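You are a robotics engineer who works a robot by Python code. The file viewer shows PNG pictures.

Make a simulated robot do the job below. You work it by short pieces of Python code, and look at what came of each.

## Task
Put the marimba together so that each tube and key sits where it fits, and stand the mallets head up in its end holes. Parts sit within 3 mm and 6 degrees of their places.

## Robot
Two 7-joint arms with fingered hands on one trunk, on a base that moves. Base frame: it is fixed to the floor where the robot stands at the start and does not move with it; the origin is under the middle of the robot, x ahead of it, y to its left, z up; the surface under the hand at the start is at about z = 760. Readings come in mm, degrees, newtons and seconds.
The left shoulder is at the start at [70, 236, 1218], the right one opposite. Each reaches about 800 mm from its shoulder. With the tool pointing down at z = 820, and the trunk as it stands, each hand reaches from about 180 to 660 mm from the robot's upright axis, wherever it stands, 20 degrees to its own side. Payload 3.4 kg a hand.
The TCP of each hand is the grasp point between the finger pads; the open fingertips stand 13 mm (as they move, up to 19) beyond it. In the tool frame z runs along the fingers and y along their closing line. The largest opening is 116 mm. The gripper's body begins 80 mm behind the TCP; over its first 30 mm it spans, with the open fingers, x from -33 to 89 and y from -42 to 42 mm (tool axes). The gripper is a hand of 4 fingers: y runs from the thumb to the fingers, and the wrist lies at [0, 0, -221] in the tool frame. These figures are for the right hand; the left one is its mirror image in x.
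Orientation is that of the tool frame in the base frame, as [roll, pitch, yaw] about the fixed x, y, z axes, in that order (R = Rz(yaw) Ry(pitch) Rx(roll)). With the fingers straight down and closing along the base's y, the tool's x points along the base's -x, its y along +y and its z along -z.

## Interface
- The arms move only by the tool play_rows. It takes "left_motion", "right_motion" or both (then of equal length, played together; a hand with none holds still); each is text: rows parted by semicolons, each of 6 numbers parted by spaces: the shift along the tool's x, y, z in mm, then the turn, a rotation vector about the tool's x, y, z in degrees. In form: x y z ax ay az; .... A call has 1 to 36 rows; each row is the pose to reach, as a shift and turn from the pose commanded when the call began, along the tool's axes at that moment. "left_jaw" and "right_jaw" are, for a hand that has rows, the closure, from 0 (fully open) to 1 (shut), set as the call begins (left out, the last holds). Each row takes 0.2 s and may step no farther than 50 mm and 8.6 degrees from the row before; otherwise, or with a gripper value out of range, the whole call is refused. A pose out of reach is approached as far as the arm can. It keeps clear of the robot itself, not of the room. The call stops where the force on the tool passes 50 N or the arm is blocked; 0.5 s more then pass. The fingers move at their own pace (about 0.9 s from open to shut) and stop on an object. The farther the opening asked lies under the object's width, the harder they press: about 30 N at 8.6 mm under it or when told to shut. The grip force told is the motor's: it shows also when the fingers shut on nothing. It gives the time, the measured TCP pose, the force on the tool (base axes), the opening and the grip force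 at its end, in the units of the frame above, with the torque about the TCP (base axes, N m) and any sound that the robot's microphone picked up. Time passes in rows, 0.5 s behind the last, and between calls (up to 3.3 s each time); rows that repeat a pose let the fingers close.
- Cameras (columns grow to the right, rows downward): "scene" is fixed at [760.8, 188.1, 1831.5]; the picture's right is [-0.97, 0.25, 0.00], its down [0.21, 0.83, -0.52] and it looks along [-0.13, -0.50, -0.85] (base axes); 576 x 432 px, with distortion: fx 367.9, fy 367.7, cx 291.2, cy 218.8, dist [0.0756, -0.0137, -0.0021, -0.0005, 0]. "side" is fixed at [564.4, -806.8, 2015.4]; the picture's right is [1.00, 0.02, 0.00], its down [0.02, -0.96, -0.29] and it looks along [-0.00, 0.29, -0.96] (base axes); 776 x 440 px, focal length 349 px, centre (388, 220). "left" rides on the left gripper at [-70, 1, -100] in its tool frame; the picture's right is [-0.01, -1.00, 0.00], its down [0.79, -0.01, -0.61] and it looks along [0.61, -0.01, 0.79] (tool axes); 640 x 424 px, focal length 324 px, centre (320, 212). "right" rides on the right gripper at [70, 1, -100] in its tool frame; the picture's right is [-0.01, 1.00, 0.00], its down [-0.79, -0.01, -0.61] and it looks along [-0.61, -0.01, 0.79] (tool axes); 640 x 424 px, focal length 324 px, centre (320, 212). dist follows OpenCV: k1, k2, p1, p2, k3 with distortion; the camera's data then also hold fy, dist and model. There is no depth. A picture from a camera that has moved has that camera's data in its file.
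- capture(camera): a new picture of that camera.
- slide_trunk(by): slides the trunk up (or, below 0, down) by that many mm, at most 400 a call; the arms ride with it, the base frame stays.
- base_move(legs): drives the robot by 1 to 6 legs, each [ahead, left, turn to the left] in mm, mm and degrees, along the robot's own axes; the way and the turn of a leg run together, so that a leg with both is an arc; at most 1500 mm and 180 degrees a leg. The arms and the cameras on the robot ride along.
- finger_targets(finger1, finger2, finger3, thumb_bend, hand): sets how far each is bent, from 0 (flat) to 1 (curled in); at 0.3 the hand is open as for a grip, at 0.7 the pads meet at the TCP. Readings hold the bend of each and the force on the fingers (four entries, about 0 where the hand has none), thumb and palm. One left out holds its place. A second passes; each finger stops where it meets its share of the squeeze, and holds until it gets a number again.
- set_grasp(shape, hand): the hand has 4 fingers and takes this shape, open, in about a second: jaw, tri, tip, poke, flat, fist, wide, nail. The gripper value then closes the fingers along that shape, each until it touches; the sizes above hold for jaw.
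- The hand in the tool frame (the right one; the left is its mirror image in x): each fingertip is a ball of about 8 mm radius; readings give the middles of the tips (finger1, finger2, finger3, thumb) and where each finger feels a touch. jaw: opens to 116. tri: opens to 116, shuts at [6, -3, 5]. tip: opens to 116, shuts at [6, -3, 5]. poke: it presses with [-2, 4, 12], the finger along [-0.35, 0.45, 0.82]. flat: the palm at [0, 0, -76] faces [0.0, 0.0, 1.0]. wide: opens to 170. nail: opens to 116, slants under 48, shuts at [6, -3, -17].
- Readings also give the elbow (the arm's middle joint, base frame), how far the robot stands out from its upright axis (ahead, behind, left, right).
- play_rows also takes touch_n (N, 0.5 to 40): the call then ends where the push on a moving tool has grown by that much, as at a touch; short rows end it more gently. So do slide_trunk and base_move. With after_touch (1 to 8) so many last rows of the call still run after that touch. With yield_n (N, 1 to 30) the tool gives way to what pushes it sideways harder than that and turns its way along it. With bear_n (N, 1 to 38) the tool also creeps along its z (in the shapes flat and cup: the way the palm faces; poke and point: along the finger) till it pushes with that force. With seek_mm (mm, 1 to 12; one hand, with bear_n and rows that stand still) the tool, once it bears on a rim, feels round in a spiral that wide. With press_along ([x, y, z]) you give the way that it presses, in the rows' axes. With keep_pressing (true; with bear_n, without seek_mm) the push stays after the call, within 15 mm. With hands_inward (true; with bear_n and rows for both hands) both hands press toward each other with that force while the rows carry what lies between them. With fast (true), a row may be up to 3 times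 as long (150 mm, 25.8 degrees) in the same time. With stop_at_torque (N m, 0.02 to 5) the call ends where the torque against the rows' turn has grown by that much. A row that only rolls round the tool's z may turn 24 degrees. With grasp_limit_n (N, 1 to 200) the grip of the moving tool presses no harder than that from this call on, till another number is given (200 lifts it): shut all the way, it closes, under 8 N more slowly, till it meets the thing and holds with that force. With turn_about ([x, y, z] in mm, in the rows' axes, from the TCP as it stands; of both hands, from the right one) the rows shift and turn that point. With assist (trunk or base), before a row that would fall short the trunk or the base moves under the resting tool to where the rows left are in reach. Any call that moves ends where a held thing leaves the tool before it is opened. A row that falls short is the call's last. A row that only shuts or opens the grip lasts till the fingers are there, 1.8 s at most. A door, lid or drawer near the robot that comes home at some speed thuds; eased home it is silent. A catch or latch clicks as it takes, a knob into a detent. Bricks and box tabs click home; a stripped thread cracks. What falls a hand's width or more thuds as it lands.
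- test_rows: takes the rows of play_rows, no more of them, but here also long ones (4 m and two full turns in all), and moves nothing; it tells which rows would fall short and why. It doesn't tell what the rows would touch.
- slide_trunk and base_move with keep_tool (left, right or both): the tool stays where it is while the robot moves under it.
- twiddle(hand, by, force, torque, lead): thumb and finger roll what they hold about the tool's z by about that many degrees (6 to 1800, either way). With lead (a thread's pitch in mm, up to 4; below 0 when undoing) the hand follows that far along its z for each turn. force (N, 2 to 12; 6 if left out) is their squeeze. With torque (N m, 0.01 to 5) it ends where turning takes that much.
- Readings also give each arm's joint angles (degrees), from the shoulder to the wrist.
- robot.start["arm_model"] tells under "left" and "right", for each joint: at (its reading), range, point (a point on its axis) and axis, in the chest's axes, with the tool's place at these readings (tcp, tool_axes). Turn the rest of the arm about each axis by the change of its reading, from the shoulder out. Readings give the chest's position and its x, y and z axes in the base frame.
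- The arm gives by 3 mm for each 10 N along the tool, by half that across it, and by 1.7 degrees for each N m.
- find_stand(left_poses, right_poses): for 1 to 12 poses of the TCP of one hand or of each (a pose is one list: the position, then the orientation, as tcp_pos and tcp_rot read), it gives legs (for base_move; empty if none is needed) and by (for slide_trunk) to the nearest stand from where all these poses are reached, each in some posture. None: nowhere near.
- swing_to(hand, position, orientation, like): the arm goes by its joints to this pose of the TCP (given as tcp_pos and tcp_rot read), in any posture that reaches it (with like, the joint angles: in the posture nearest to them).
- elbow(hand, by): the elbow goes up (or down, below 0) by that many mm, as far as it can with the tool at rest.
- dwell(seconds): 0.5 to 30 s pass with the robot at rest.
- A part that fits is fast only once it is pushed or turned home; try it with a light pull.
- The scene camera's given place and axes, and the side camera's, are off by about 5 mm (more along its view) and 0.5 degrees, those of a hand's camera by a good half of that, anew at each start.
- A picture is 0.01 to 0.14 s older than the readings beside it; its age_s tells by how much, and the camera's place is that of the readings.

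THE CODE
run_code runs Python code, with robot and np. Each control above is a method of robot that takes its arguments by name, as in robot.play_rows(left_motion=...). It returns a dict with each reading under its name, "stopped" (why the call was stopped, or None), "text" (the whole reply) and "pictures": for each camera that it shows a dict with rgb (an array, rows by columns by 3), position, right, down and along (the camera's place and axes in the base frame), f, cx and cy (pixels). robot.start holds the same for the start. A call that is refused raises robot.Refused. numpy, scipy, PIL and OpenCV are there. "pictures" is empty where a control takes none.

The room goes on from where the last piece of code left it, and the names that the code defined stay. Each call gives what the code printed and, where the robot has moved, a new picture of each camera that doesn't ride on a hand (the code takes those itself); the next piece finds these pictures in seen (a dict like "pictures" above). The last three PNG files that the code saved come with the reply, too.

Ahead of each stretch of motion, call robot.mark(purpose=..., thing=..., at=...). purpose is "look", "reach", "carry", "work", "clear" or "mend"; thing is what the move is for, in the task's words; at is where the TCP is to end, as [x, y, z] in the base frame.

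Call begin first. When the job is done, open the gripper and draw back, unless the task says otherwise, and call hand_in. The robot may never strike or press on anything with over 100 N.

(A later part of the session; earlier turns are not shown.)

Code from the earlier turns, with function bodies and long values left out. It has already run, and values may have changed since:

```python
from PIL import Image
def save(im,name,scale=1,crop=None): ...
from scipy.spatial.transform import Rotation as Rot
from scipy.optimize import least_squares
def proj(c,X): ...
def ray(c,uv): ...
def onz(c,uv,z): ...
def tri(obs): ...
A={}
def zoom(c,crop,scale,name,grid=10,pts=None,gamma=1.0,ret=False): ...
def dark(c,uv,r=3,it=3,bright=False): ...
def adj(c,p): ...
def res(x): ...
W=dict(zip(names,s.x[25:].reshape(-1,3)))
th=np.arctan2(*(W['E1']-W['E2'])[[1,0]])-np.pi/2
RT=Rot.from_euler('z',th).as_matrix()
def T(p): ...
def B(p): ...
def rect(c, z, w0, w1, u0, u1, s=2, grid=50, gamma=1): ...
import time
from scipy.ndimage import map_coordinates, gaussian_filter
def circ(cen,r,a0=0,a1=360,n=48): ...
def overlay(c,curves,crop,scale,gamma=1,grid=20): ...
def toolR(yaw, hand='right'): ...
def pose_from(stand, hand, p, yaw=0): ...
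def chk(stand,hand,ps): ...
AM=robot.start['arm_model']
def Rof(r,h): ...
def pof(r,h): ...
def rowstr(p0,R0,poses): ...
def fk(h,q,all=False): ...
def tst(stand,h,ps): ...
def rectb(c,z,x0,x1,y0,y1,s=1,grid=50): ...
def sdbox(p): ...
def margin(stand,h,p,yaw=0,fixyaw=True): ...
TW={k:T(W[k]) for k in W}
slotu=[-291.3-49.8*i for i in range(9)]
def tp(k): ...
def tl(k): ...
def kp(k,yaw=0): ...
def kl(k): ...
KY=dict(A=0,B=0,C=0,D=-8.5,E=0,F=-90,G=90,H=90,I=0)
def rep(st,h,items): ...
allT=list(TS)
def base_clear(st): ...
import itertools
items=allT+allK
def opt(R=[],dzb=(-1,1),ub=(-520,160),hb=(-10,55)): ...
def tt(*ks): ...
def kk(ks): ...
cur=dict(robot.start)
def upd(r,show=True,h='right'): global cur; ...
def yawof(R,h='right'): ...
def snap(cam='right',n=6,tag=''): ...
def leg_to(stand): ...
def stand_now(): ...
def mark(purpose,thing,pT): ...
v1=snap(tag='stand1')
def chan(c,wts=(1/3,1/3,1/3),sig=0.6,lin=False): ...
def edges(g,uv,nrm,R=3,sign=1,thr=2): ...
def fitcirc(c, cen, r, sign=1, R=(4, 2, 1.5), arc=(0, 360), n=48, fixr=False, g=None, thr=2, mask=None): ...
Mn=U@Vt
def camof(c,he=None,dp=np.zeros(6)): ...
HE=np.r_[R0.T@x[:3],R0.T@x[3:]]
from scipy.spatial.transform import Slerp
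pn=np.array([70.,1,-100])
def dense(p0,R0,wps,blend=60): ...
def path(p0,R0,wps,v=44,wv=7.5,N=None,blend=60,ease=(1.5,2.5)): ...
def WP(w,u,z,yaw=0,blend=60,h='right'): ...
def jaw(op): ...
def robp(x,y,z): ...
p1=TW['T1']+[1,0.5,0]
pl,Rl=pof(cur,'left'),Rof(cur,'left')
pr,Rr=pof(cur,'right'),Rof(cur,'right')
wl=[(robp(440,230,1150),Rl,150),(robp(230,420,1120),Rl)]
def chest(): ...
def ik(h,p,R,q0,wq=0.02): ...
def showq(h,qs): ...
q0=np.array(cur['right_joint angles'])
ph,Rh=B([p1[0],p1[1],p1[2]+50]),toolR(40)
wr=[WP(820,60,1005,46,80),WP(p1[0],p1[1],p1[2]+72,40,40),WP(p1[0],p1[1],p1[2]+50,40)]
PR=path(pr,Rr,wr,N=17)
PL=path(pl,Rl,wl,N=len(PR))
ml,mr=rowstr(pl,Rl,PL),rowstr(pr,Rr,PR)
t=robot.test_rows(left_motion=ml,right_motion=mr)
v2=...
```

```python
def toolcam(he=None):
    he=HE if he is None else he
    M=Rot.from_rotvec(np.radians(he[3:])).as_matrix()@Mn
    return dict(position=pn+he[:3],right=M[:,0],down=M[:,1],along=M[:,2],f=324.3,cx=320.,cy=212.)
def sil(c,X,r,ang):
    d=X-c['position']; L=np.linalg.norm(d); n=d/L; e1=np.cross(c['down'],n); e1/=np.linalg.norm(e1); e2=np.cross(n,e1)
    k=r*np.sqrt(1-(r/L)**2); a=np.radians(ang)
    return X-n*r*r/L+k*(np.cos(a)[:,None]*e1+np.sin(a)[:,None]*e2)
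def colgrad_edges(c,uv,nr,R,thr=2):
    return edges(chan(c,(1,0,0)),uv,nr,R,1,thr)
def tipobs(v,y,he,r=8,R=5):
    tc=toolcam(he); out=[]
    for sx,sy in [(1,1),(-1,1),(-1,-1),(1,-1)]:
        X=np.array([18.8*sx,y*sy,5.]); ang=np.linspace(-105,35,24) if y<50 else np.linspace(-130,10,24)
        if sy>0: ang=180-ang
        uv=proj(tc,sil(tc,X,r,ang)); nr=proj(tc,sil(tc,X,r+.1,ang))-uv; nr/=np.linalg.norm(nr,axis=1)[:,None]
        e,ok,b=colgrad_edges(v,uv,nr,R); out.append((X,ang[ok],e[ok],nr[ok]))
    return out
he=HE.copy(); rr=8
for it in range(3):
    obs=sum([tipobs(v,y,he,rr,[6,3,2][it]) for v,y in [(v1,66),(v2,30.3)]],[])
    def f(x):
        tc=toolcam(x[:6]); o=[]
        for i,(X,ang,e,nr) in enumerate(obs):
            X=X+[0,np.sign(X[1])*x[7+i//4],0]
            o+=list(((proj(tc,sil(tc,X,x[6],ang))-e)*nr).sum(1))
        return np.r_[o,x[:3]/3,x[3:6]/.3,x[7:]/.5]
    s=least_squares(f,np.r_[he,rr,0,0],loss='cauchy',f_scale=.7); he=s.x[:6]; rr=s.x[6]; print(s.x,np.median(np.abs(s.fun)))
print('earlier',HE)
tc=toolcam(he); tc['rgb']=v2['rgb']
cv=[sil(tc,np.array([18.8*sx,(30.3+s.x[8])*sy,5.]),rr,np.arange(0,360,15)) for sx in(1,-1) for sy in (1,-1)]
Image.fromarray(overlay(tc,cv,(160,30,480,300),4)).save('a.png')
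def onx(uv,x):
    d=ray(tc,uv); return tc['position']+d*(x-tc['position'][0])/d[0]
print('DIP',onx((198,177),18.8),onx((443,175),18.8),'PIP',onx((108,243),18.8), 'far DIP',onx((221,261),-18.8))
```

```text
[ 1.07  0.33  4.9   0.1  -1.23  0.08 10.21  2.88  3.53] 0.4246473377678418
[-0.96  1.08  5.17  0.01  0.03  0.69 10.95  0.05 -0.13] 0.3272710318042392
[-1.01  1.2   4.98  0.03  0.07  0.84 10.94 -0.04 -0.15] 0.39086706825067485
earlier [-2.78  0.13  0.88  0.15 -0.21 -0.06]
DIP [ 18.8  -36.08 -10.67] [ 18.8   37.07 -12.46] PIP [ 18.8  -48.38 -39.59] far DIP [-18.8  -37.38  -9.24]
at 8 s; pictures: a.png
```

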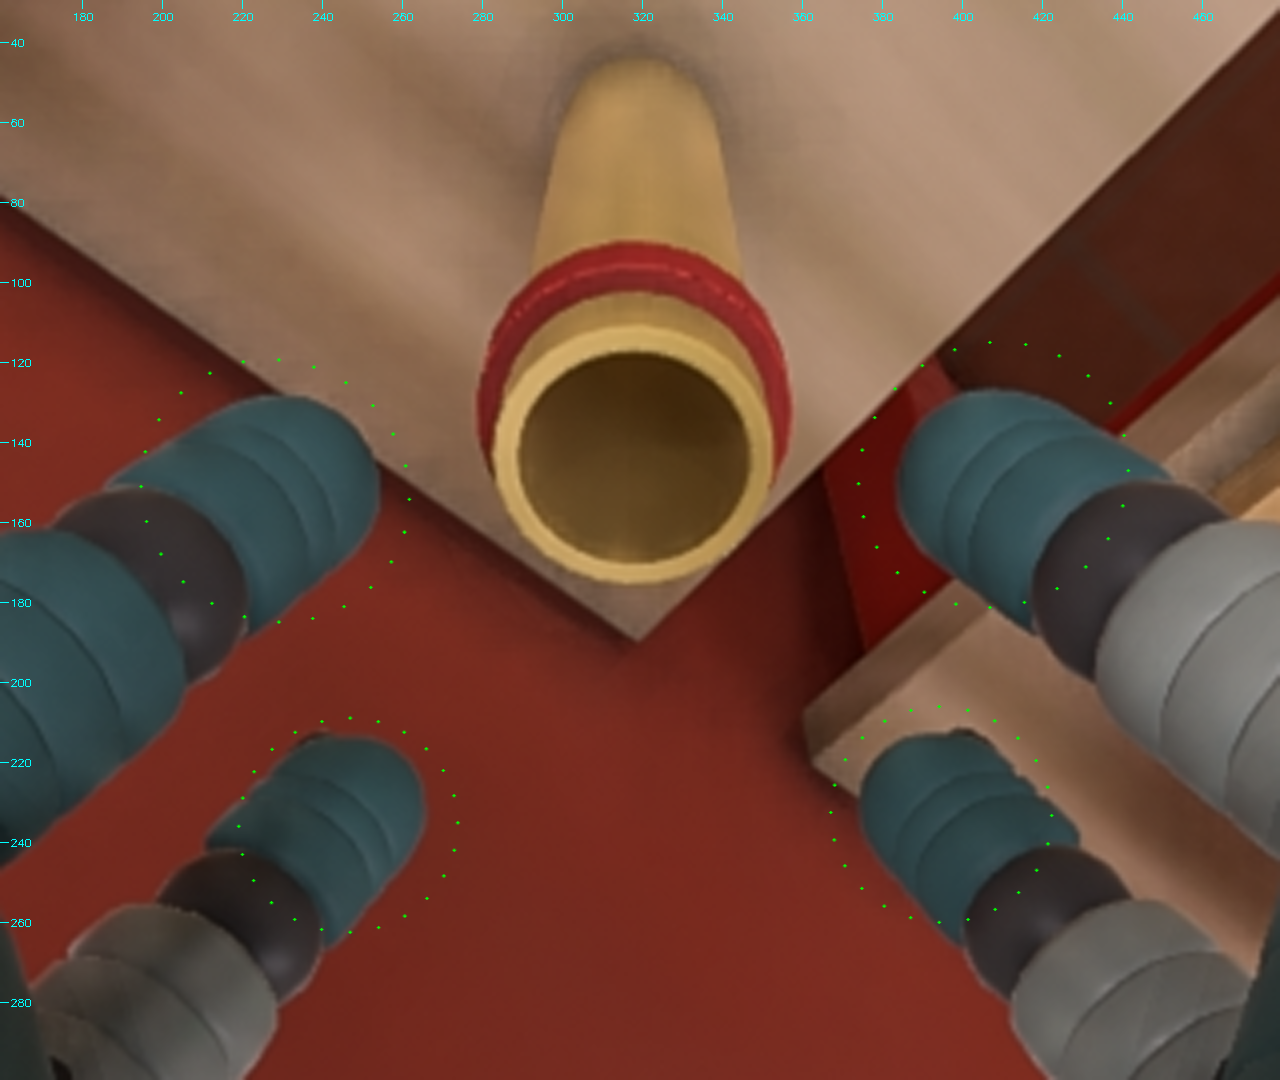

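```python
def tealg(c):
    a=c['rgb'].astype(float)+8; t=(a[...,0]-a[...,2])/(a[...,0]+a[...,2]); return gaussian_filter(np.clip(t,-.2,.15)*200,.6)
def tipobs(v,y,he,r=8,R=5):
    tc=toolcam(he); out=[]; g=tealg(v)
    for sx,sy in [(1,1),(-1,1),(-1,-1),(1,-1)]:
        X=np.array([18.8*sx,y*sy,5.]); ang=np.linspace(-100 if sx>0 else -85,30,24) if y<50 else np.linspace(-130,10,24)
        if sy>0: ang=180-ang
        uv=proj(tc,sil(tc,X,r,ang)); nr=proj(tc,sil(tc,X,r+.1,ang))-uv; nr/=np.linalg.norm(nr,axis=1)[:,None]
        e,ok,b=edges(g,uv,nr,R,1,6); out.append((X,ang[ok],e[ok],nr[ok]))
    return out
he=np.zeros(6); rr=8
for it in range(3):
    obs=sum([tipobs(v,y,he,rr,[10,4,3][it]) for v,y in [(v1,66),(v2,30.3)]],[])
    s=least_squares(f,np.r_[he,rr,0,0],loss='cauchy',f_scale=.7); he=s.x[:6]; rr=s.x[6]; print(s.x,np.median(np.abs(s.fun)),[len(o[1]) for o in obs])
tc=toolcam(he); ims=[]
for v,y,cr in [(v2,30.3+s.x[8],(160,100,480,280)),(v1,66+s.x[7],(0,100,640,280))]:
    tc['rgb']=v['rgb']
    cv=[sil(tc,np.array([18.8*sx,y*sy,5.]),rr,np.arange(0,360,15)) for sx in(1,-1) for sy in (1,-1)]
    ims.append(overlay(tc,cv,cr,1600//(cr[2]-cr[0]) if cr[0] else 2.5))
Image.fromarray(np.vstack(ims)).save('a.png')
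```

```text
[ 0.46  0.03  1.67  0.06 -0.02  0.01  7.11 -0.16  0.18] 0.18900958823561353 [24, 24, 24, 24, 24, 24, 24, 24]
[ 0.68  0.16  1.83  0.11 -0.01  0.04  7.48  0.03  0.39] 0.1752930260973219 [24, 24, 24, 24, 24, 24, 24, 24]
[0.68 0.19 1.81 0.12 0.01 0.05 7.52 0.06 0.42] 0.18263830954265473 [24, 24, 24, 24, 24, 24, 24, 24]
at 8 s; pictures: a.png
```

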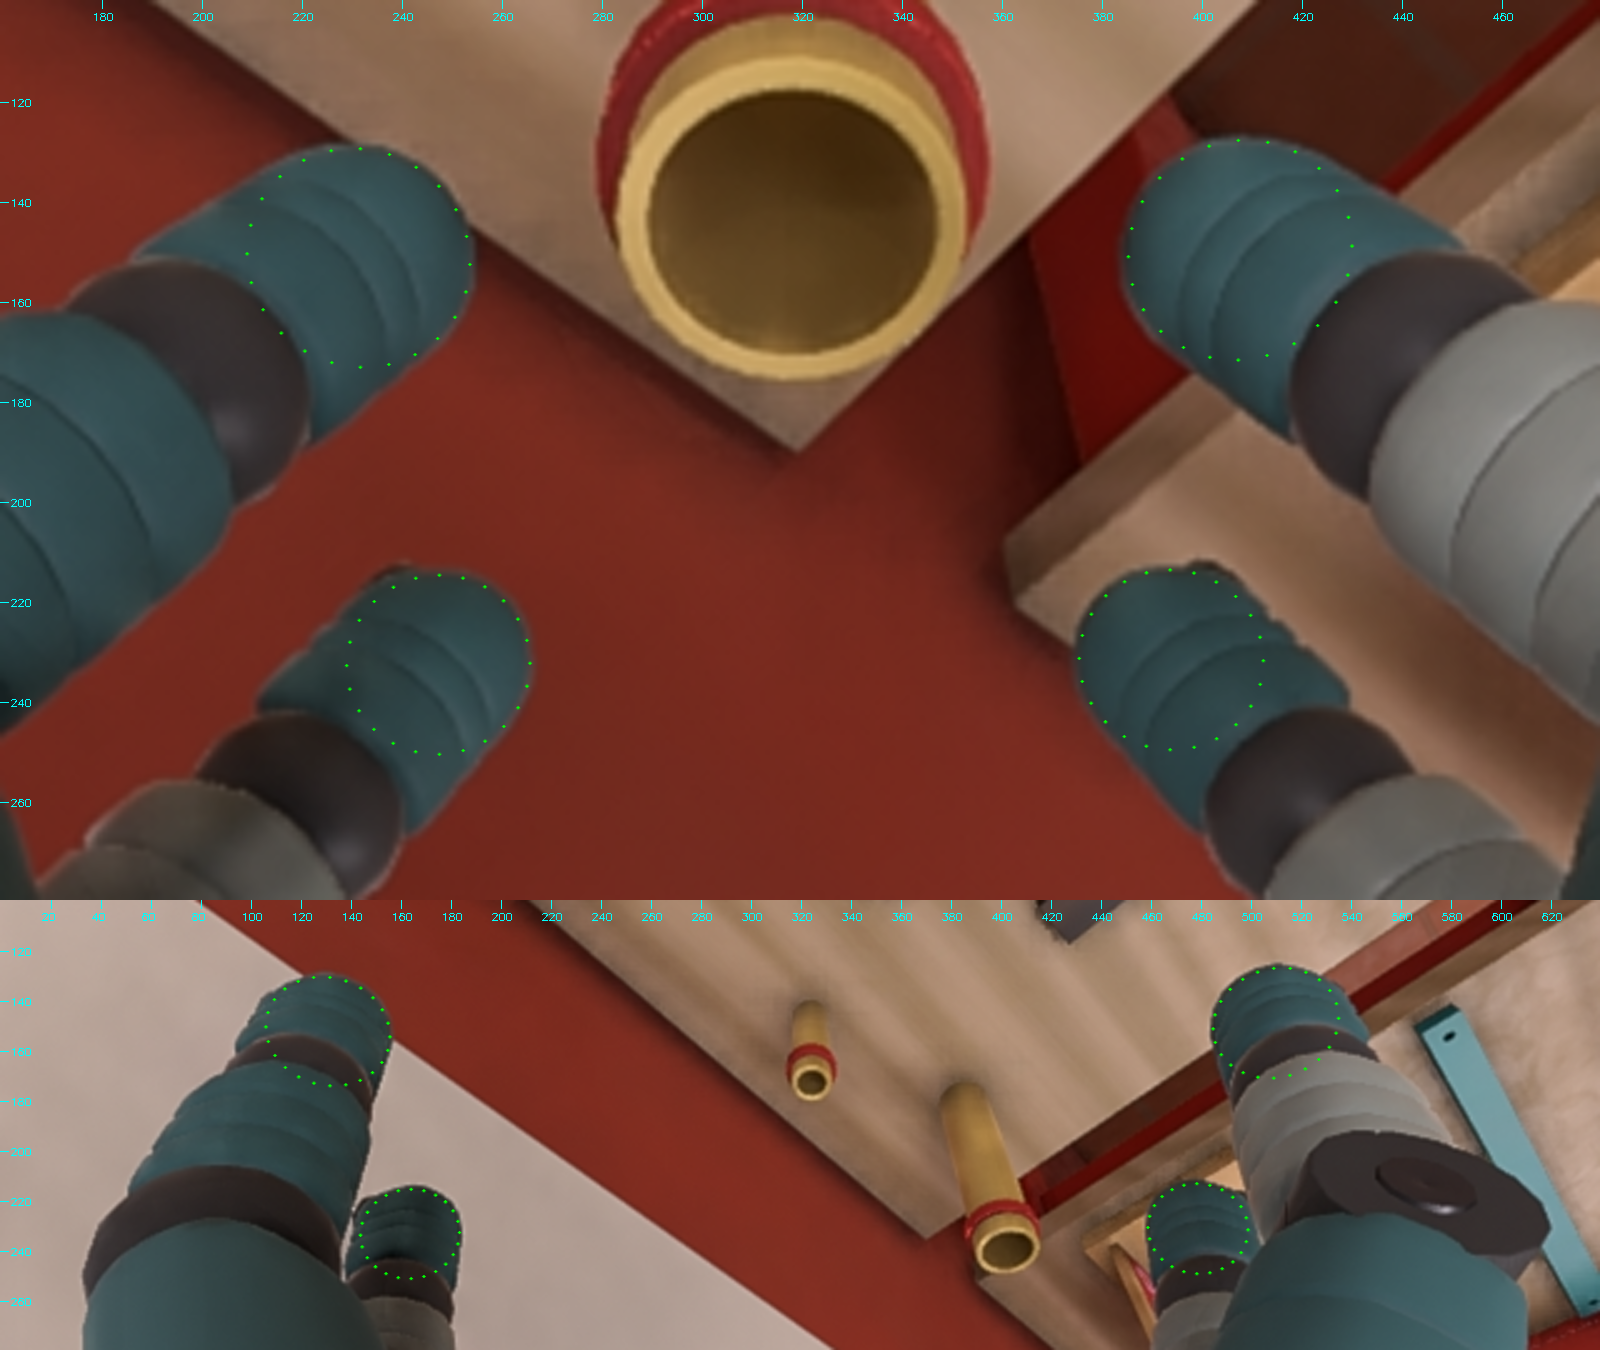

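```python
HE=he.copy(); TIPOBS=obs; TIPX=s.x.copy()
def fuse(c):
    # mean of the TCP reading and the pose that the camera's own data imply
    M=np.array([c['right'],c['down'],c['along']]).T; U,_,Vt=np.linalg.svd(M); R2=(U@Vt)@Mn.T
    Rm=Rot.from_matrix([R2,c['tR']]).mean().as_matrix(); p2=c['position']-Rm@pn
    return p2,R2,Rm
for v in [A['right'],v1,v2]:
    p2,R2,Rm=fuse(v); print(T(v['tp']),T(p2),Rot.from_matrix(R2@v['tR'].T).as_rotvec(degrees=True))
c=camof(v2)
for z in [924,927,930]:
    f=fitcirc(c,[W['T1'][0],W['T1'][1],z],14.4,R=(8,3,2)); f2=fitcirc(c,f['cen'],f['r']+3.3,sign=-1,R=(2,1.5),g=chan(c,(0,1,0)))
    print(z,T(f['cen']),f['r'],f['rms'],T(f2['cen']),f2['r'],f2['n'],'tool',v2['tR'].T@(f['cen']-v2['tp']))
    # foot: near edge
    hd=np.degrees(th)+40+180
    for zt in [760,764]:
        f3=fitcirc(c,[f['cen'][0],f['cen'][1],zt],f['r']+3.1,sign=-1,R=(5,2),arc=(hd-70,hd+70),fixr=True,g=chan(c,(1,0,-1)),thr=1); print('   foot',zt,T(f3['cen']),f3['n'],f3['rms'])
f=fitcirc(c,W['T1'],14.4,R=(8,3,2)); p=f['cen']
cv=[circ(p,17.6),circ(p-[0,0,14],17.6,hd-80,hd+80,16),circ(p-[0,0,14],21.3,hd-80,hd+80,16),circ(p-[0,0,20],21.3,hd-80,hd+80,16),circ([p[0],p[1],763],17.6,hd-90,hd+90,16)]
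Image.fromarray(overlay(c,cv,(260,30,380,185),8)).save('a.png')
```

```text
[ 426.88 -210.64 1176.  ] [ 424.77 -211.48 1174.98] [-0.08 -0.01 -0.13]
[ 818.77   53.44 1175.2 ] [ 817.25   53.18 1174.93] [0.07 0.04 0.13]
[903.17 312.08 979.2 ] [903.41 311.22 980.22] [-0.19  0.15  0.02]
924 [906.65 313.74 924.  ] 14.893641600294519 0.052148646661812424 [906.6  313.66 924.  ] 17.968037497903854 46 tool [-3.55 -1.08 55.21]
   foot 760 [907.23 314.28 760.  ] 48 0.1377625023621659
   foot 764 [906.71 313.83 764.  ] 48 0.16103201515085588
927 [905.51 312.82 927.  ] 14.601894498242798 0.05214257131143391 [905.45 312.74 927.  ] 17.615939126355386 46 tool [-2.09 -1.03 52.21]
   foot 760 [906.95 314.08 760.  ] 48 0.10868833874058065
   foot 764 [906.42 313.64 764.  ] 48 0.12744198769576973
930 [904.37 311.91 930.  ] 14.310148201831053 0.05214071938558604 [904.31 311.83 930.  ] 17.26398437195849 46 tool [-0.64 -0.99 49.2 ]
   foot 760 [906.68 313.84 760.  ] 48 0.1238593384493426
   foot 764 [906.14 313.43 764.  ] 48 0.11346605306037763
at 8 s; pictures: a.png
```

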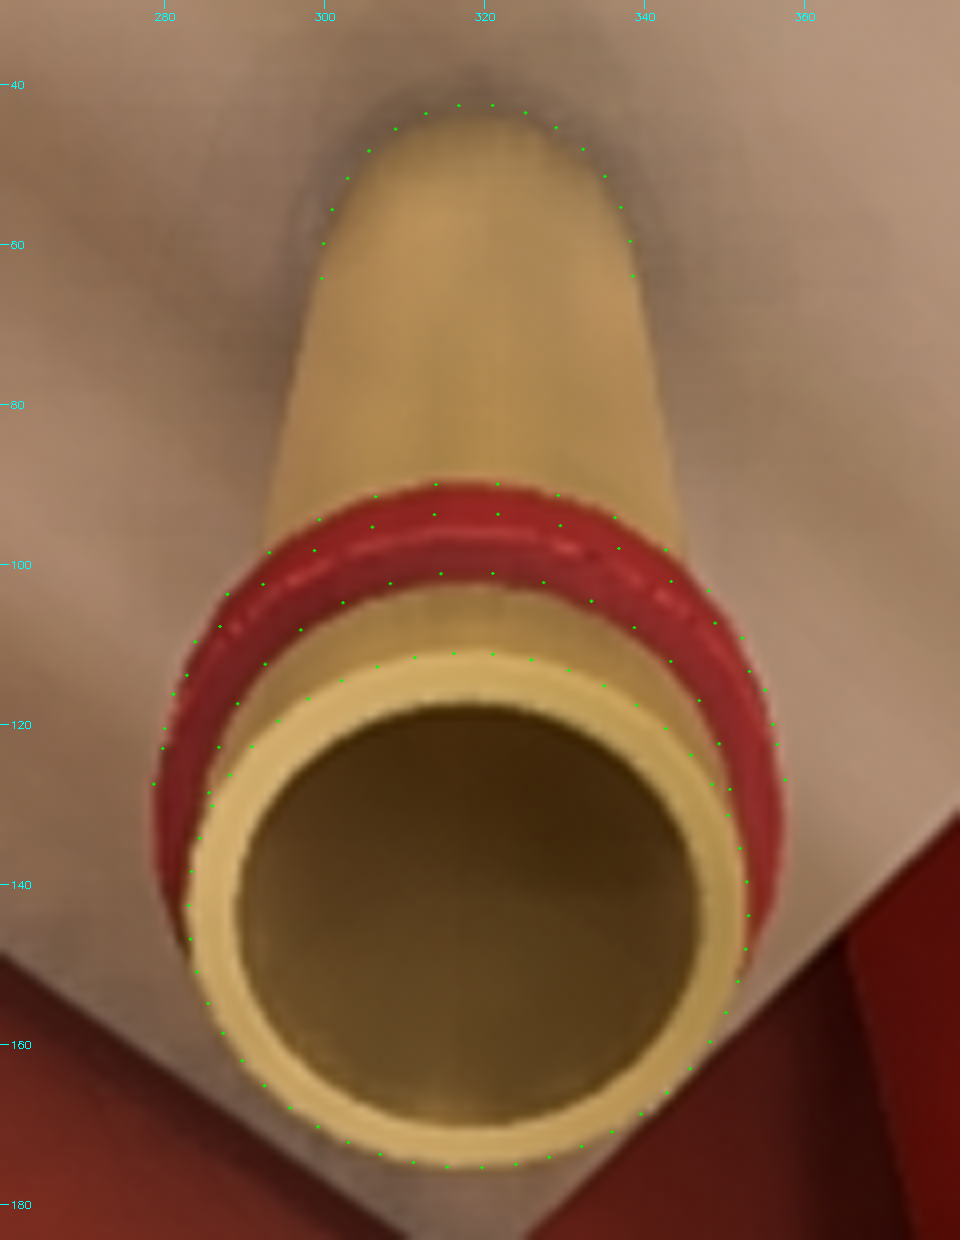

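```python
def rel(d,rv=(0,0,0),n=None,v=25,hold=0,ease=(1.5,2.0)):
    Pp=path(np.zeros(3),np.eye(3),[(np.array(d,float),Rot.from_rotvec(rv,degrees=True).as_matrix())],v=v,N=n,ease=ease)
    return rowstr(np.zeros(3),np.eye(3),Pp+[Pp[-1]]*hold)
def down_line(dx,dy,dz,v=25,hold=0,rv=(0,0,0)):
    # the side shift is done in the first half of the way down
    R1=Rot.from_rotvec(rv,degrees=True).as_matrix()
    Pp=path(np.zeros(3),np.eye(3),[(np.array([dx,dy,dz*.45]),R1,dz*.3),(np.array([dx,dy,dz]),R1)],v=v,ease=(1.5,2))
    return rowstr(np.zeros(3),np.eye(3),Pp+[Pp[-1]]*hold)
r=upd(robot.play_rows(right_motion=down_line(-2.6,-1.05,52.5)))
v3=snap(tag='at T1'); save(v3['rgb'],'a.png',2)
def tcam(v):
    c=toolcam(); c['rgb']=v['rgb']; return c
def rim(v,rin,z0,xy=(0,0),R=(10,4,2),mask=None):
    # the tube's top in the tool frame, its height from the known bore
    c=tcam(v); z=z0; cen=np.array([xy[0],xy[1],z])
    for it in range(3):
        f=fitcirc(c,cen,rin,R=R if it==0 else (2,),mask=mask,thr=4)
        k=rin/f['r']; cen=c['position']+(f['cen']-c['position'])*k
    return cen,f
print(rim(v2,14.72,53,(-2.6,-1))[0],rim(v3,14.72,1)[0])
for v in [v2,v3]: print(T(v['tp']),T(fuse(v)[0]))
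```

```text
t 9.5 stop: None | tcp(T) [907.5  313.63 927.2 ] yaw 40.22 tilt [0.01 0.14] | F [0.5  0.07 0.4 ] open 45.3 grip 0.0 | q [  66   31  -62   67 -115   96  126] 
[-2.73 -1.06 53.53] [2.33 0.61 0.66]
[903.17 312.08 979.2 ] [903.41 311.22 980.22]
[907.5  313.63 927.2 ] [907.02 313.69 926.21]
at 9 s; pictures: scene, side, a.png
```

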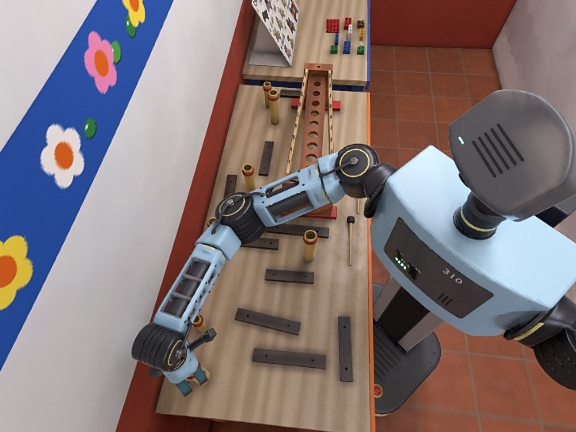

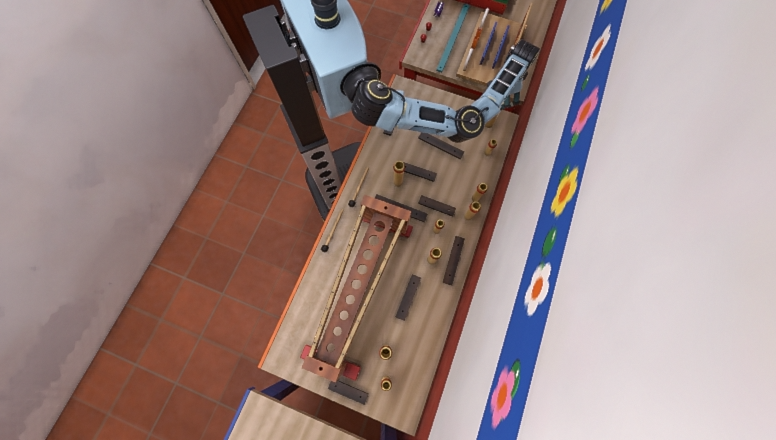

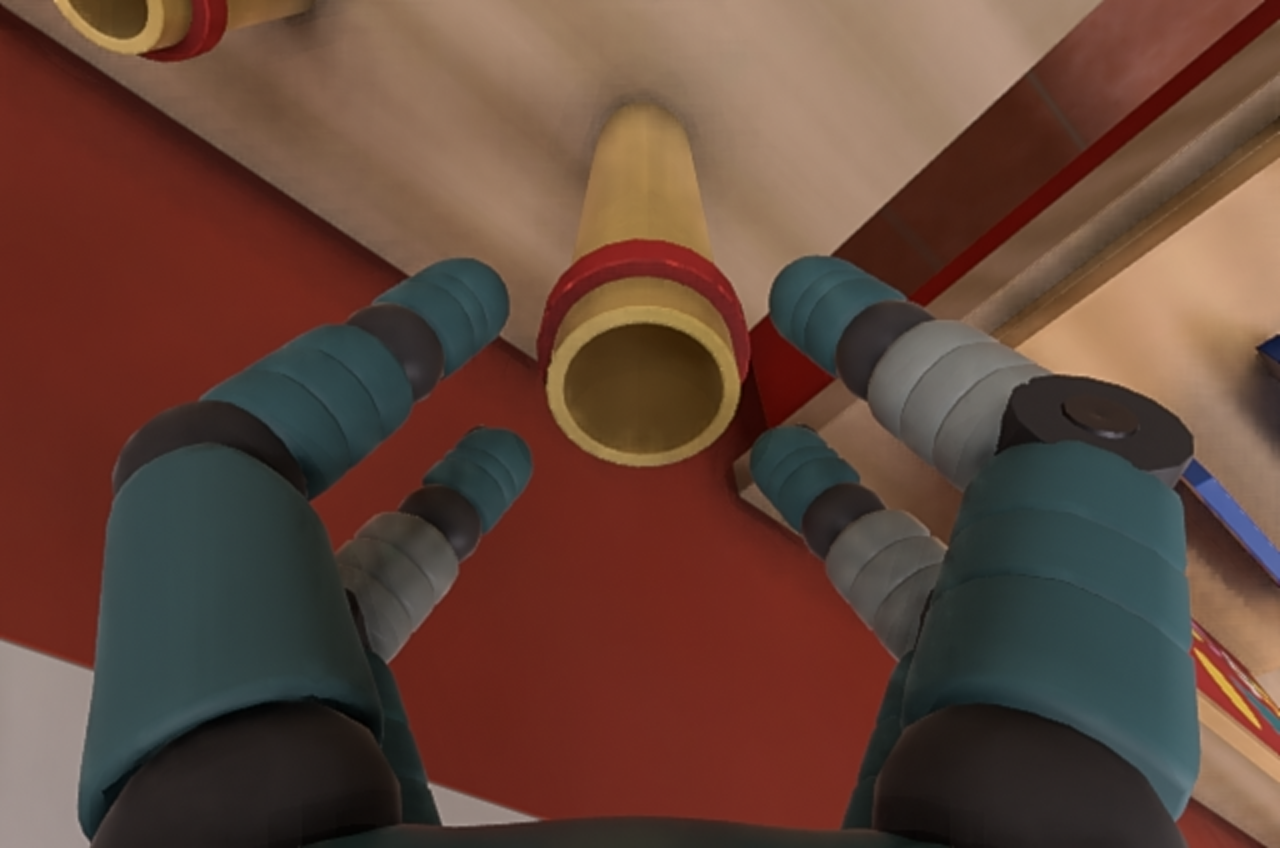

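```python
# keep the commanded pose of the right hand
CMD=[PR[-1][0]+PR[-1][1]@np.array([-2.6,-1.05,52.5]),PR[-1][1]]
def play(rows,**kw):
    global CMD
    r=robot.play_rows(right_motion=rows,**kw); upd(r)
    last=np.array([float(x) for x in rows.split(';')[-1].split()])
    want=[CMD[0]+CMD[1]@last[:3],CMD[1]@Rot.from_rotvec(last[3:],degrees=True).as_matrix()]
    if r['stopped'] or any(k in kw for k in('bear_n','yield_n','seek_mm')):
        print('   (wanted',T(want[0]),')'); CMD=[pof(r,'right'),Rof(r,'right')]
    else:
        CMD=want; print('   read - commanded',T(pof(r,'right')-CMD[0]),T(Rot.from_matrix(Rof(r,'right')@CMD[1].T).as_rotvec(degrees=True)))
    extra=[l for l in r['text'].split('\n') if not l.startswith(('left','right_','t:','trunk','robot x','stands','chest','right joints'))]
    if extra: print('   ',extra)
    return r
r=play('2.3 0.6 0 0 0 0')
r=play('0 0 0 0 0 0',right_jaw=1.0,grasp_limit_n=15)
print(r['text'])
v4=snap(tag='grip T1'); save(v4['rgb'],'a.png',2)
```

```text
t 10.0 stop: None | tcp(T) [905.27 312.72 927.4 ] yaw 40.02 tilt [-0.  0.] | F [-0.36  0.4  -0.3 ] open 45.3 grip 0.0 | q [  66   31  -62   68 -115   96  126] 
   read - commanded [-1.57  0.84  2.72] [0.   0.   0.02]
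t 11.8 stop: None | tcp(T) [905.27 312.72 927.1 ] yaw 40.22 tilt [-0.  0.] | F [-0.23  0.34 -0.5 ] open 12.6 grip 14.8 | q [  66   31  -62   68 -115   96  126] 
   read - commanded [-1.57  0.84  2.42] [-0.    0.    0.22]
t: 11.8
left_tcp_pos: [358.7, 419.4, 1122.1]
left_tcp_rot: [179.9, -0.1, -153.9]
left_force: [-0.6, -0.4, -0.3]
left_mean force: [-0.12, -0.2, 0.11]
left_moment: [-0.01, -0.01, 0.02]
left_grip_width: 116.0
left_gripper_force: 0.0
left_shape: jaw
left_bend: [0.3, 0.3, 0.3, 0.3]
left_finger forces: [0.0, 0.1, 0.1, 0.0, 0.0, 0.0]
left_fingertips: [[-18.4, 65.8, 4.7], [18.8, 65.6, 5.2], [19.2, -65.6, 5.4], [-18.7, -65.9, 5.5]]
left_joint angles: [100.8, 119.0, -69.2, 135.1, -71.4, 114.7, -70.8]
left_elbow: [91.2, 360.3, 1208.6]
right_tcp_pos: [957.7, -11.0, 927.1]
right_tcp_rot: [180.0, 0.0, -159.5]
right_force: [-0.1, 0.4, -0.5]
right_mean force: [-0.14, 0.05, -0.09]
right_moment: [-0.03, 0.01, 0.0]
right_grip_width: 12.6
right_gripper_force: 14.8
right_shape: jaw
right_bend: [0.65, 0.64, 0.67, 0.67]
right_finger forces: [12.1, 12.5, 12.1, 0.0, 12.8, 0.1]
right_fingertips: [[18.2, 15.9, 4.4], [-18.8, 15.5, 4.2], [-18.9, -13.1, 4.1], [21.0, -11.1, 4.0]]
right_touch: [[14.0, 14.4, 9.5], [-14.1, 16.0, 9.5], [-13.8, -11.9, 10.7], [14.9, -11.0, 9.8]]
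right_joint angles: [65.8, 31.4, -61.7, 68.3, -114.7, 95.5, 126.2]
right_elbow: [766.8, -252.2, 1131.6]
right joints allow a turn about the tool's z of: [50.0, -300.0]
trunk travel left (down, up): [-725.0, 215.0]
robot x, y, heading: [340.5, -59.0, 26.0]
stands out: [626.0, 263.0, 553.0, 432.0]
chest position: [342.8, -62.1, 1219.5]
chest axes: [[0.8978, 0.4403, -0.002], [-0.4403, 0.8978, -0.0007], [0.0015, 0.0015, 1.0]]
at 12 s; pictures: scene, side, a.png
```

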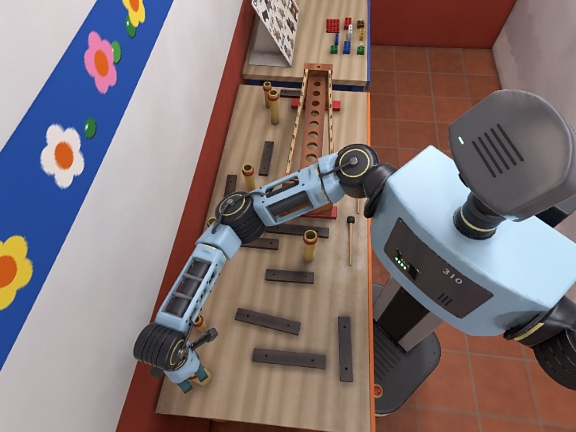

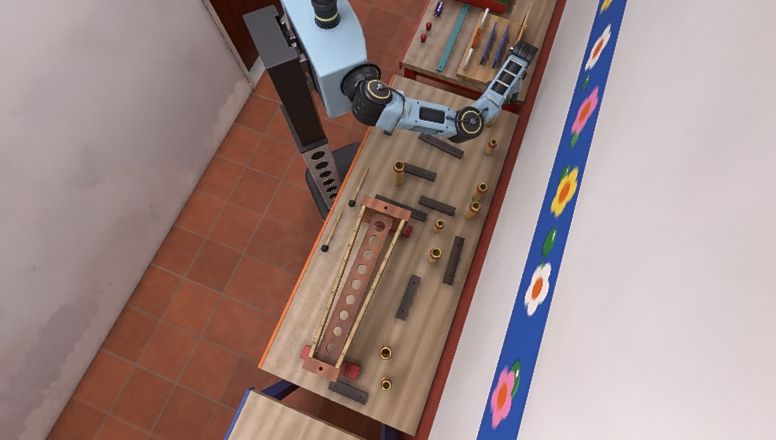

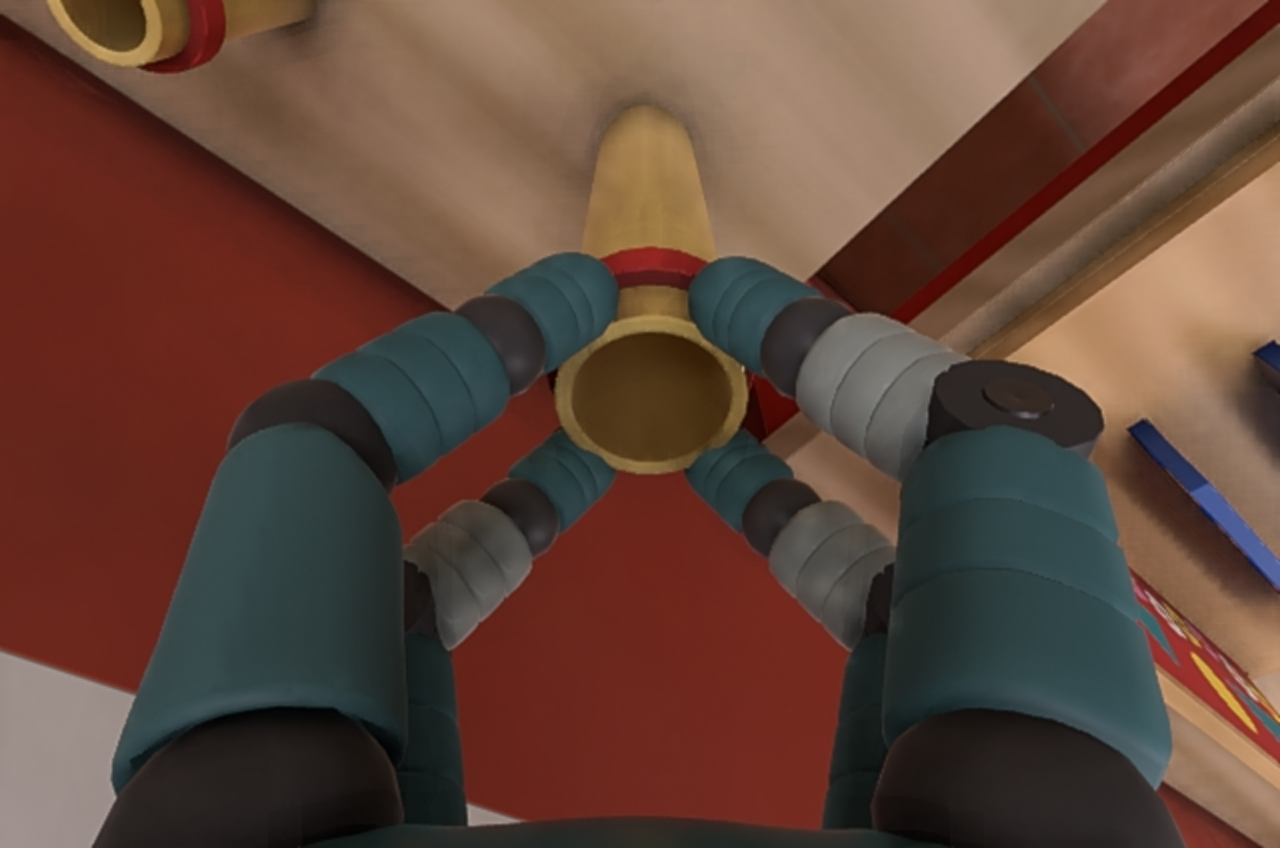

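```python
def go(wps,test=True,v=44,wv=7.5,ease=(1.5,2.5),N=None,**kw):
    Pp=path(CMD[0],CMD[1],wps,v=v,wv=wv,ease=ease,N=N); rows=rowstr(CMD[0],CMD[1],Pp)
    if test:
        t=robot.test_rows(right_motion=rows)['text'].split('\n')[0]
        if 'every row' not in t: print('NOT RUN:',len(Pp),t); return None
    return play(rows,**kw)
print(rim(v4,14.72,0,(0,1.5),R=(6,3,2))[0])
p=T(CMD[0])
mark('carry','largest tube',[667,slotu[0],936])
r=go([WP(p[0],p[1],p[2]+70,40,45),WP(800,120,1130,28,120),WP(667,slotu[0]+10,1160,2,50),WP(666.5,slotu[0],1108,0)])
v5=snap(tag='T1 over hole'); save(v5['rgb'],'a.png',2)
print(cur['right_fingertips'],cur['right_finger forces'],cur['right_elbow'])
```

```text
[ 1.17  2.07 -0.36]
NOT RUN: 20 right hand would fall short: row 13, 14, 15, 16, 17, 18, 19, 20 (row 13: joint 4 at its end (1 is at the shoulder); short by 32.0 mm and 2.0 degrees; another posture of the arm reaches the last pose; with assist the robot looks for a place from which the rows are in reach)
[[18.2, 15.9, 4.4], [-18.8, 15.5, 4.2], [-18.9, -13.1, 4.1], [21.0, -11.1, 4.0]] [12.1, 12.5, 12.1, 0.0, 12.8, 0.1] [766.8, -252.2, 1131.6]
at 12 s; pictures: scene, side, a.png
```

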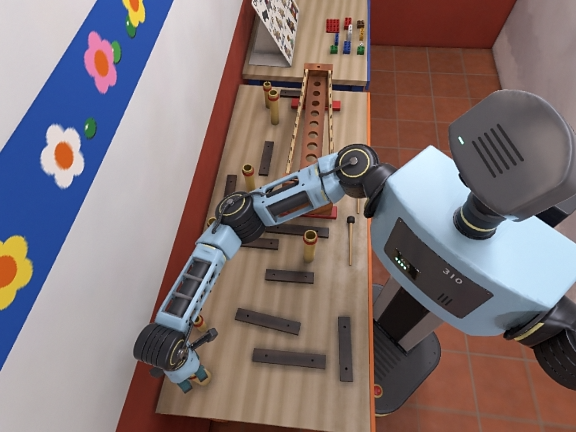

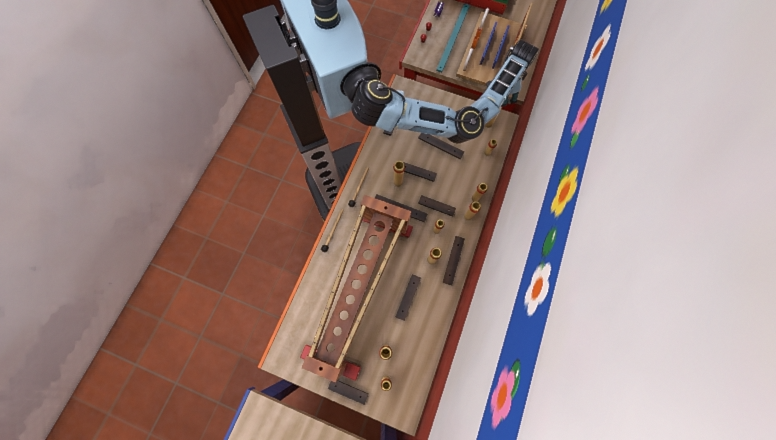

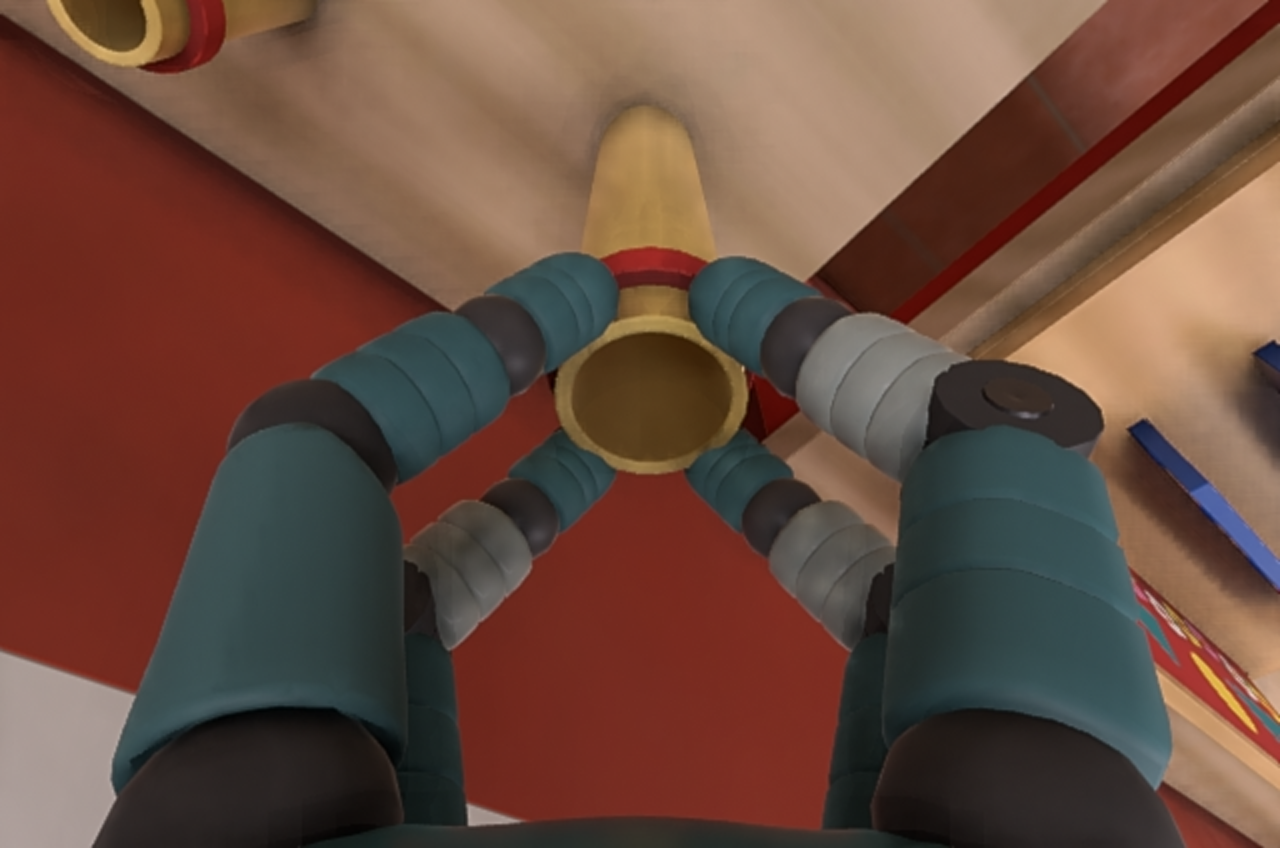

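```python
def tryp(wps,extra=[]):
    Pp=path(CMD[0],CMD[1],wps); Pp=Pp+[(w[0],w[1]) for w in extra]
    return len(Pp),robot.test_rows(right_motion=rowstr(CMD[0],CMD[1],Pp))['text'].split('\n')[0]
u=slotu[0]
for yaw in [0,-20]:
  for nm,wps in [('a',[WP(p[0],p[1],p[2]+70,40,45),WP(870,20,1120,20,150),WP(790,-270,1150,yaw,100),WP(667,u,1150,yaw,35),WP(666.5,u,1108,yaw)]),
   ('b',[WP(p[0],p[1],p[2]+70,40,45),WP(880,20,1090,20,150),WP(830,-300,1150,yaw,100),WP(667,u,1150,yaw,35),WP(666.5,u,1108,yaw)]),
   ('c',[WP(p[0],p[1],p[2]+120,40,80),WP(870,100,1150,20,150),WP(830,-300,1150,yaw,100),WP(667,u,1150,yaw,35),WP(666.5,u,1108,yaw)])]:
    print(yaw,nm,tryp(wps,[WP(666.5,u,1020,yaw),WP(666.5,u,935,yaw)]))
```

```text
0 a (23, 'right hand would fall short: row 16, 17, 18, 19, 20, 21, 22, 23 (row 16: joint 2, 6 at its end (1 is at the shoulder); short by 12.0 mm and 1.0 degrees; another posture of the arm reaches the last pose; with assist the robot looks for a place from which the rows are in reach)')
0 b (24, 'right hand would fall short: row 17, 18, 19, 20, 21, 22, 23, 24 (row 17: joint 2, 6 at its end (1 is at the shoulder); short by 14.0 mm and 0.0 degrees; another posture of the arm reaches the last pose; with assist the robot looks for a place from which the rows are in reach)')
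0 c (25, 'right hand would fall short: row 18, 19, 20, 21, 22, 23, 24, 25 (row 18: joint 2, 6 at its end (1 is at the shoulder); short by 11.0 mm and 0.0 degrees; another posture of the arm reaches the last pose; with assist the robot looks for a place from which the rows are in reach)')
-20 a (23, 'right hand would fall short: row 16, 17, 18, 19, 20, 21, 22, 23 (row 16: joint 2, 6 at its end (1 is at the shoulder); short by 11.0 mm and 2.0 degrees; another posture of the arm reaches the last pose; with assist the robot looks for a place from which the rows are in reach)')
-20 b (24, 'right hand would fall short: row 17, 18, 19, 20, 21, 22, 23, 24 (row 17: joint 2, 6 at its end (1 is at the shoulder); short by 12.0 mm and 1.0 degrees; another posture of the arm reaches the last pose; with assist the robot looks for a place from which the rows are in reach)')
-20 c (25, 'right hand would fall short: row 18, 19, 20, 21, 22, 23, 24, 25 (row 18: joint 2, 6 at its end (1 is at the shoulder); short by 11.0 mm and 1.0 degrees; another posture of the arm reaches the last pose; with assist the robot looks for a place from which the rows are in reach)')
at 12 s; pictures: scene, side
```

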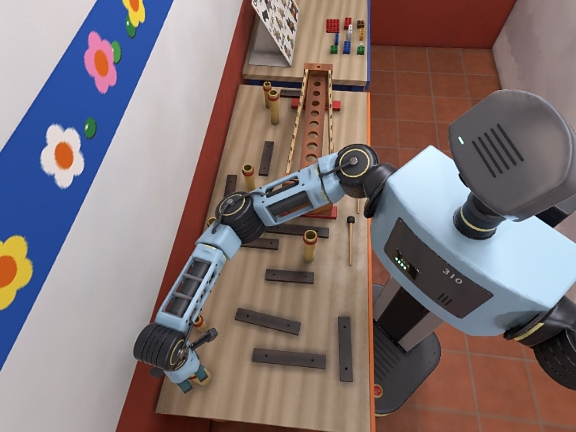

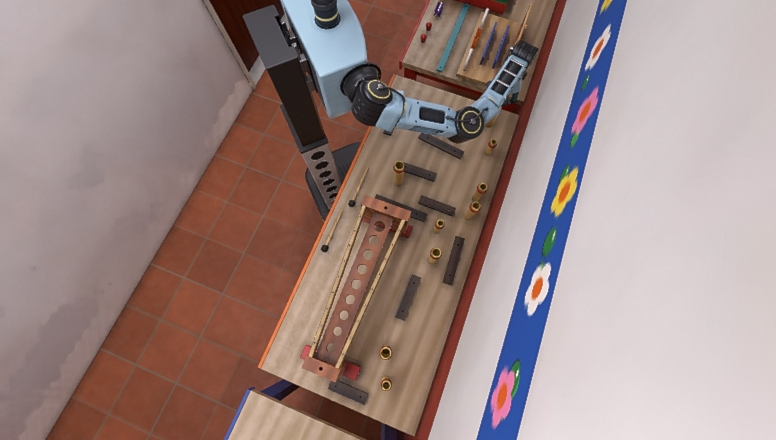

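```python
p0_,R0_,pts0,ax0=fk('right',np.zeros(7),True); print(np.round(ax0,2),np.round(pts0),p0_,np.round(R0_,2))
SH=pts0[1]; RG=np.array(AM['right']['range'])
q4s=np.arange(11,150.1,1.); wv_=np.array([fk('right',[0,0,0,e,0,0,0],True)[2][5]-SH for e in q4s]); Ls=np.linalg.norm(wv_,axis=1)
AX=np.round(ax0); EL0=pts0[3]-SH
def seq(ax): return ''.join('XYZ'[int(np.abs(a).argmax())] for a in ax),np.array([a.sum() for a in ax])
s1,g1=seq(AX[:3]); s2,g2=seq(AX[4:]); print(s1,g1,s2,g2,Ls[[0,-7]])
PSI=np.arange(0,360,5.)
import warnings; warnings.filterwarnings('ignore')
def sols(t,Rt):
    # all postures (normal shoulder branch) for a TCP pose in chest axes
    Wr=t-221*Rt[:,2]; v=Wr-SH; L=np.linalg.norm(v)
    if L>Ls[0] or L<Ls[-1]: return None
    q4=np.interp(-L,-Ls,q4s); w0=np.array([np.interp(q4,q4s,wv_[:,k]) for k in range(3)]); n=v/L
    a=np.cross(w0/L,n); Ra=Rot.from_rotvec(a/np.linalg.norm(a)*np.arctan2(np.linalg.norm(a),w0@n/L))
    Rs=Rot.from_rotvec(np.radians(PSI)[:,None]*n)*Ra
    q123=Rs.as_euler(s1,degrees=True)*g1
    Rw=(Rs*Rot.from_rotvec(AX[3]*np.radians(q4))).inv()*Rot.from_matrix(Rt@np.round(R0_).T)
    q567=Rw.as_euler(s2,degrees=True)*g2
    fl=q567[:,1]<0; q567[fl]=np.c_[q567[fl,0]+180,-q567[fl,1],q567[fl,2]+180]; q567=(q567+180)%360-180
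    return np.c_[q123,np.full(len(PSI),q4),q567],SH+Rs.apply(EL0),Wr,L
def tochest(st,p,R):
    Rh=Rot.from_euler('z',st[2],degrees=True).as_matrix()
    return Rh.T@(np.array(p,float)-[st[0],st[1],1218+st[3]]),Rh.T@RT.T@R
def margin(st,h,p,yaw=0,fixyaw=True,full=False):
    if not fixyaw:
        Rh=Rot.from_euler('z',st[2],degrees=True).as_matrix(); d=np.array(p[:2])-st[:2]-(Rh@SH)[:2]
        yaw=np.clip(np.degrees(np.arctan2(d[1],d[0])),-40,40)
    t,Rt=tochest(st,p,toolR(yaw)); o=sols(t,Rt)
    L=np.linalg.norm(t-221*Rt[:,2]-SH); m=min(552-L,L-225)
    if o is None: return m
    Q,E,Wr,L=o
    jm=np.minimum(Q-RG[:,0],RG[:,1]-Q)*4; jm[:,3]=500
    mm=np.minimum.reduce([jm.min(1),(-Q[:,2])*4+40,E[:,2]+1218+st[3]-1030]+[sdbox(E+(Wr-E)*k)-45 for k in (0,.33,.66,1)])
    if full: return Q[mm.argmax()].round(),mm.max(),L
    return min(m,mm.max(),sdbox(t+Rt@[85,0,-100])-20,sdbox(t+[0,0,150])-45)
st1=(340.4,59.3,45.7,0)
print(margin(st1,'right',T(CMD[0]),40,True,True),cur['right_joint angles'])
for dz in [0,80,150,200]: rep(st1[:3]+(dz,),'right',allT)
```

```text
[[ 0. -1.  0.]
 [-1. -0. -0.]
 [ 0. -0. -1.]
 [-0. -1.  0.]
 [ 0. -0. -1.]
 [-0. -1.  0.]
 [ 0. -0. -1.]] [[  67. -167.    0.]
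 [  67. -234.    1.]
 [  67. -234.  -81.]
 [  96. -234. -273.]
 [  68. -235. -370.]
 [  69. -235. -576.]
 [  69. -235. -631.]] [  69.02 -235.35 -797.9 ] [[ 0.  1.  0.]
 [ 1.  0. -0.]
 [-0.  0. -1.]]
YXZ [-1. -1. -1.] ZYZ [-1. -1. -1.] [579.94 234.6 ]
(array([  92.,   33., -108.,   66.,  -82.,   75.,  127.]), np.float64(156.79880302683983), np.float64(514.4054002599178)) [65.8, 31.4, -61.7, 68.3, -114.7, 95.5, 126.2]
(340.4, 59.3, 45.7, 0) right T1 38/-227 | T7 -97/-220 | T8 -102/-198 | T6 -242/-178 | T4 -106/-146 | T3 -10/-94 | T9 -199/-13 | T5 -182/-46 | T2 78/-94
(340.4, 59.3, 45.7, 80) right T1 21/-222 | T7 -35/-209 | T8 -118/-192 | T6 -183/-176 | T4 -51/-145 | T3 109/-82 | T9 -217/-12 | T5 -127/-59 | T2 47/-107
(340.4, 59.3, 45.7, 150) right T1 -2/-237 | T7 -9/-216 | T8 -139/-197 | T6 -114/-174 | T4 82/-145 | T3 73/-94 | T9 -239/-33 | T5 -51/-79 | T2 12/-125
(340.4, 59.3, 45.7, 200) right T1 -24/-227 | T7 20/-218 | T8 -158/-203 | T6 -24/-176 | T4 52/-141 | T3 43/-144 | T9 -258/-53 | T5 71/-97 | T2 -16/-143
at 12 s; pictures: none, as the robot has not moved
```

```python
PSI=np.arange(0,360,10.)
t0=time.time()
G=[st for st in itertools.product(range(160,451,40),range(-480,201,60),range(-30,41,10),[-80,30,120]) if base_clear(st)>30]
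print(len(G))
MP=np.full((len(G),18),-99.);ML=MP.copy()
def quick(st,p):
    a=np.radians(st[2]); sh=np.array([st[0]+67*np.cos(a)+234*np.sin(a),st[1]+67*np.sin(a)-234*np.cos(a),1218+st[3]])
    L=np.linalg.norm(np.array(p)+[0,0,221]-sh); return 240<L<565
done=0
def work(tmax=50):
    global done
    t0=time.time()
    while done<len(G) and time.time()-t0<tmax:
        i=done; st=G[i]
        for j,k in enumerate(items):
            a,b=(tp(k),tl(k)) if k[0]=='T' else (kp(k,KY[k]),kl(k)[1:])
            for M_,xs in((MP,a),(ML,b)):
                if all(quick(st,x[0]) for x in xs):
                    m=1e9
                    for x in xs[::-1]:
                        m=min(m,margin(st,'right',*x))
                        if m<-10: break
                    M_[i,j]=m
        done+=1
    print(done,len(G))
work(100)
```

```text
1890
1890 1890
at 12 s; pictures: none, as the robot has not moved
```

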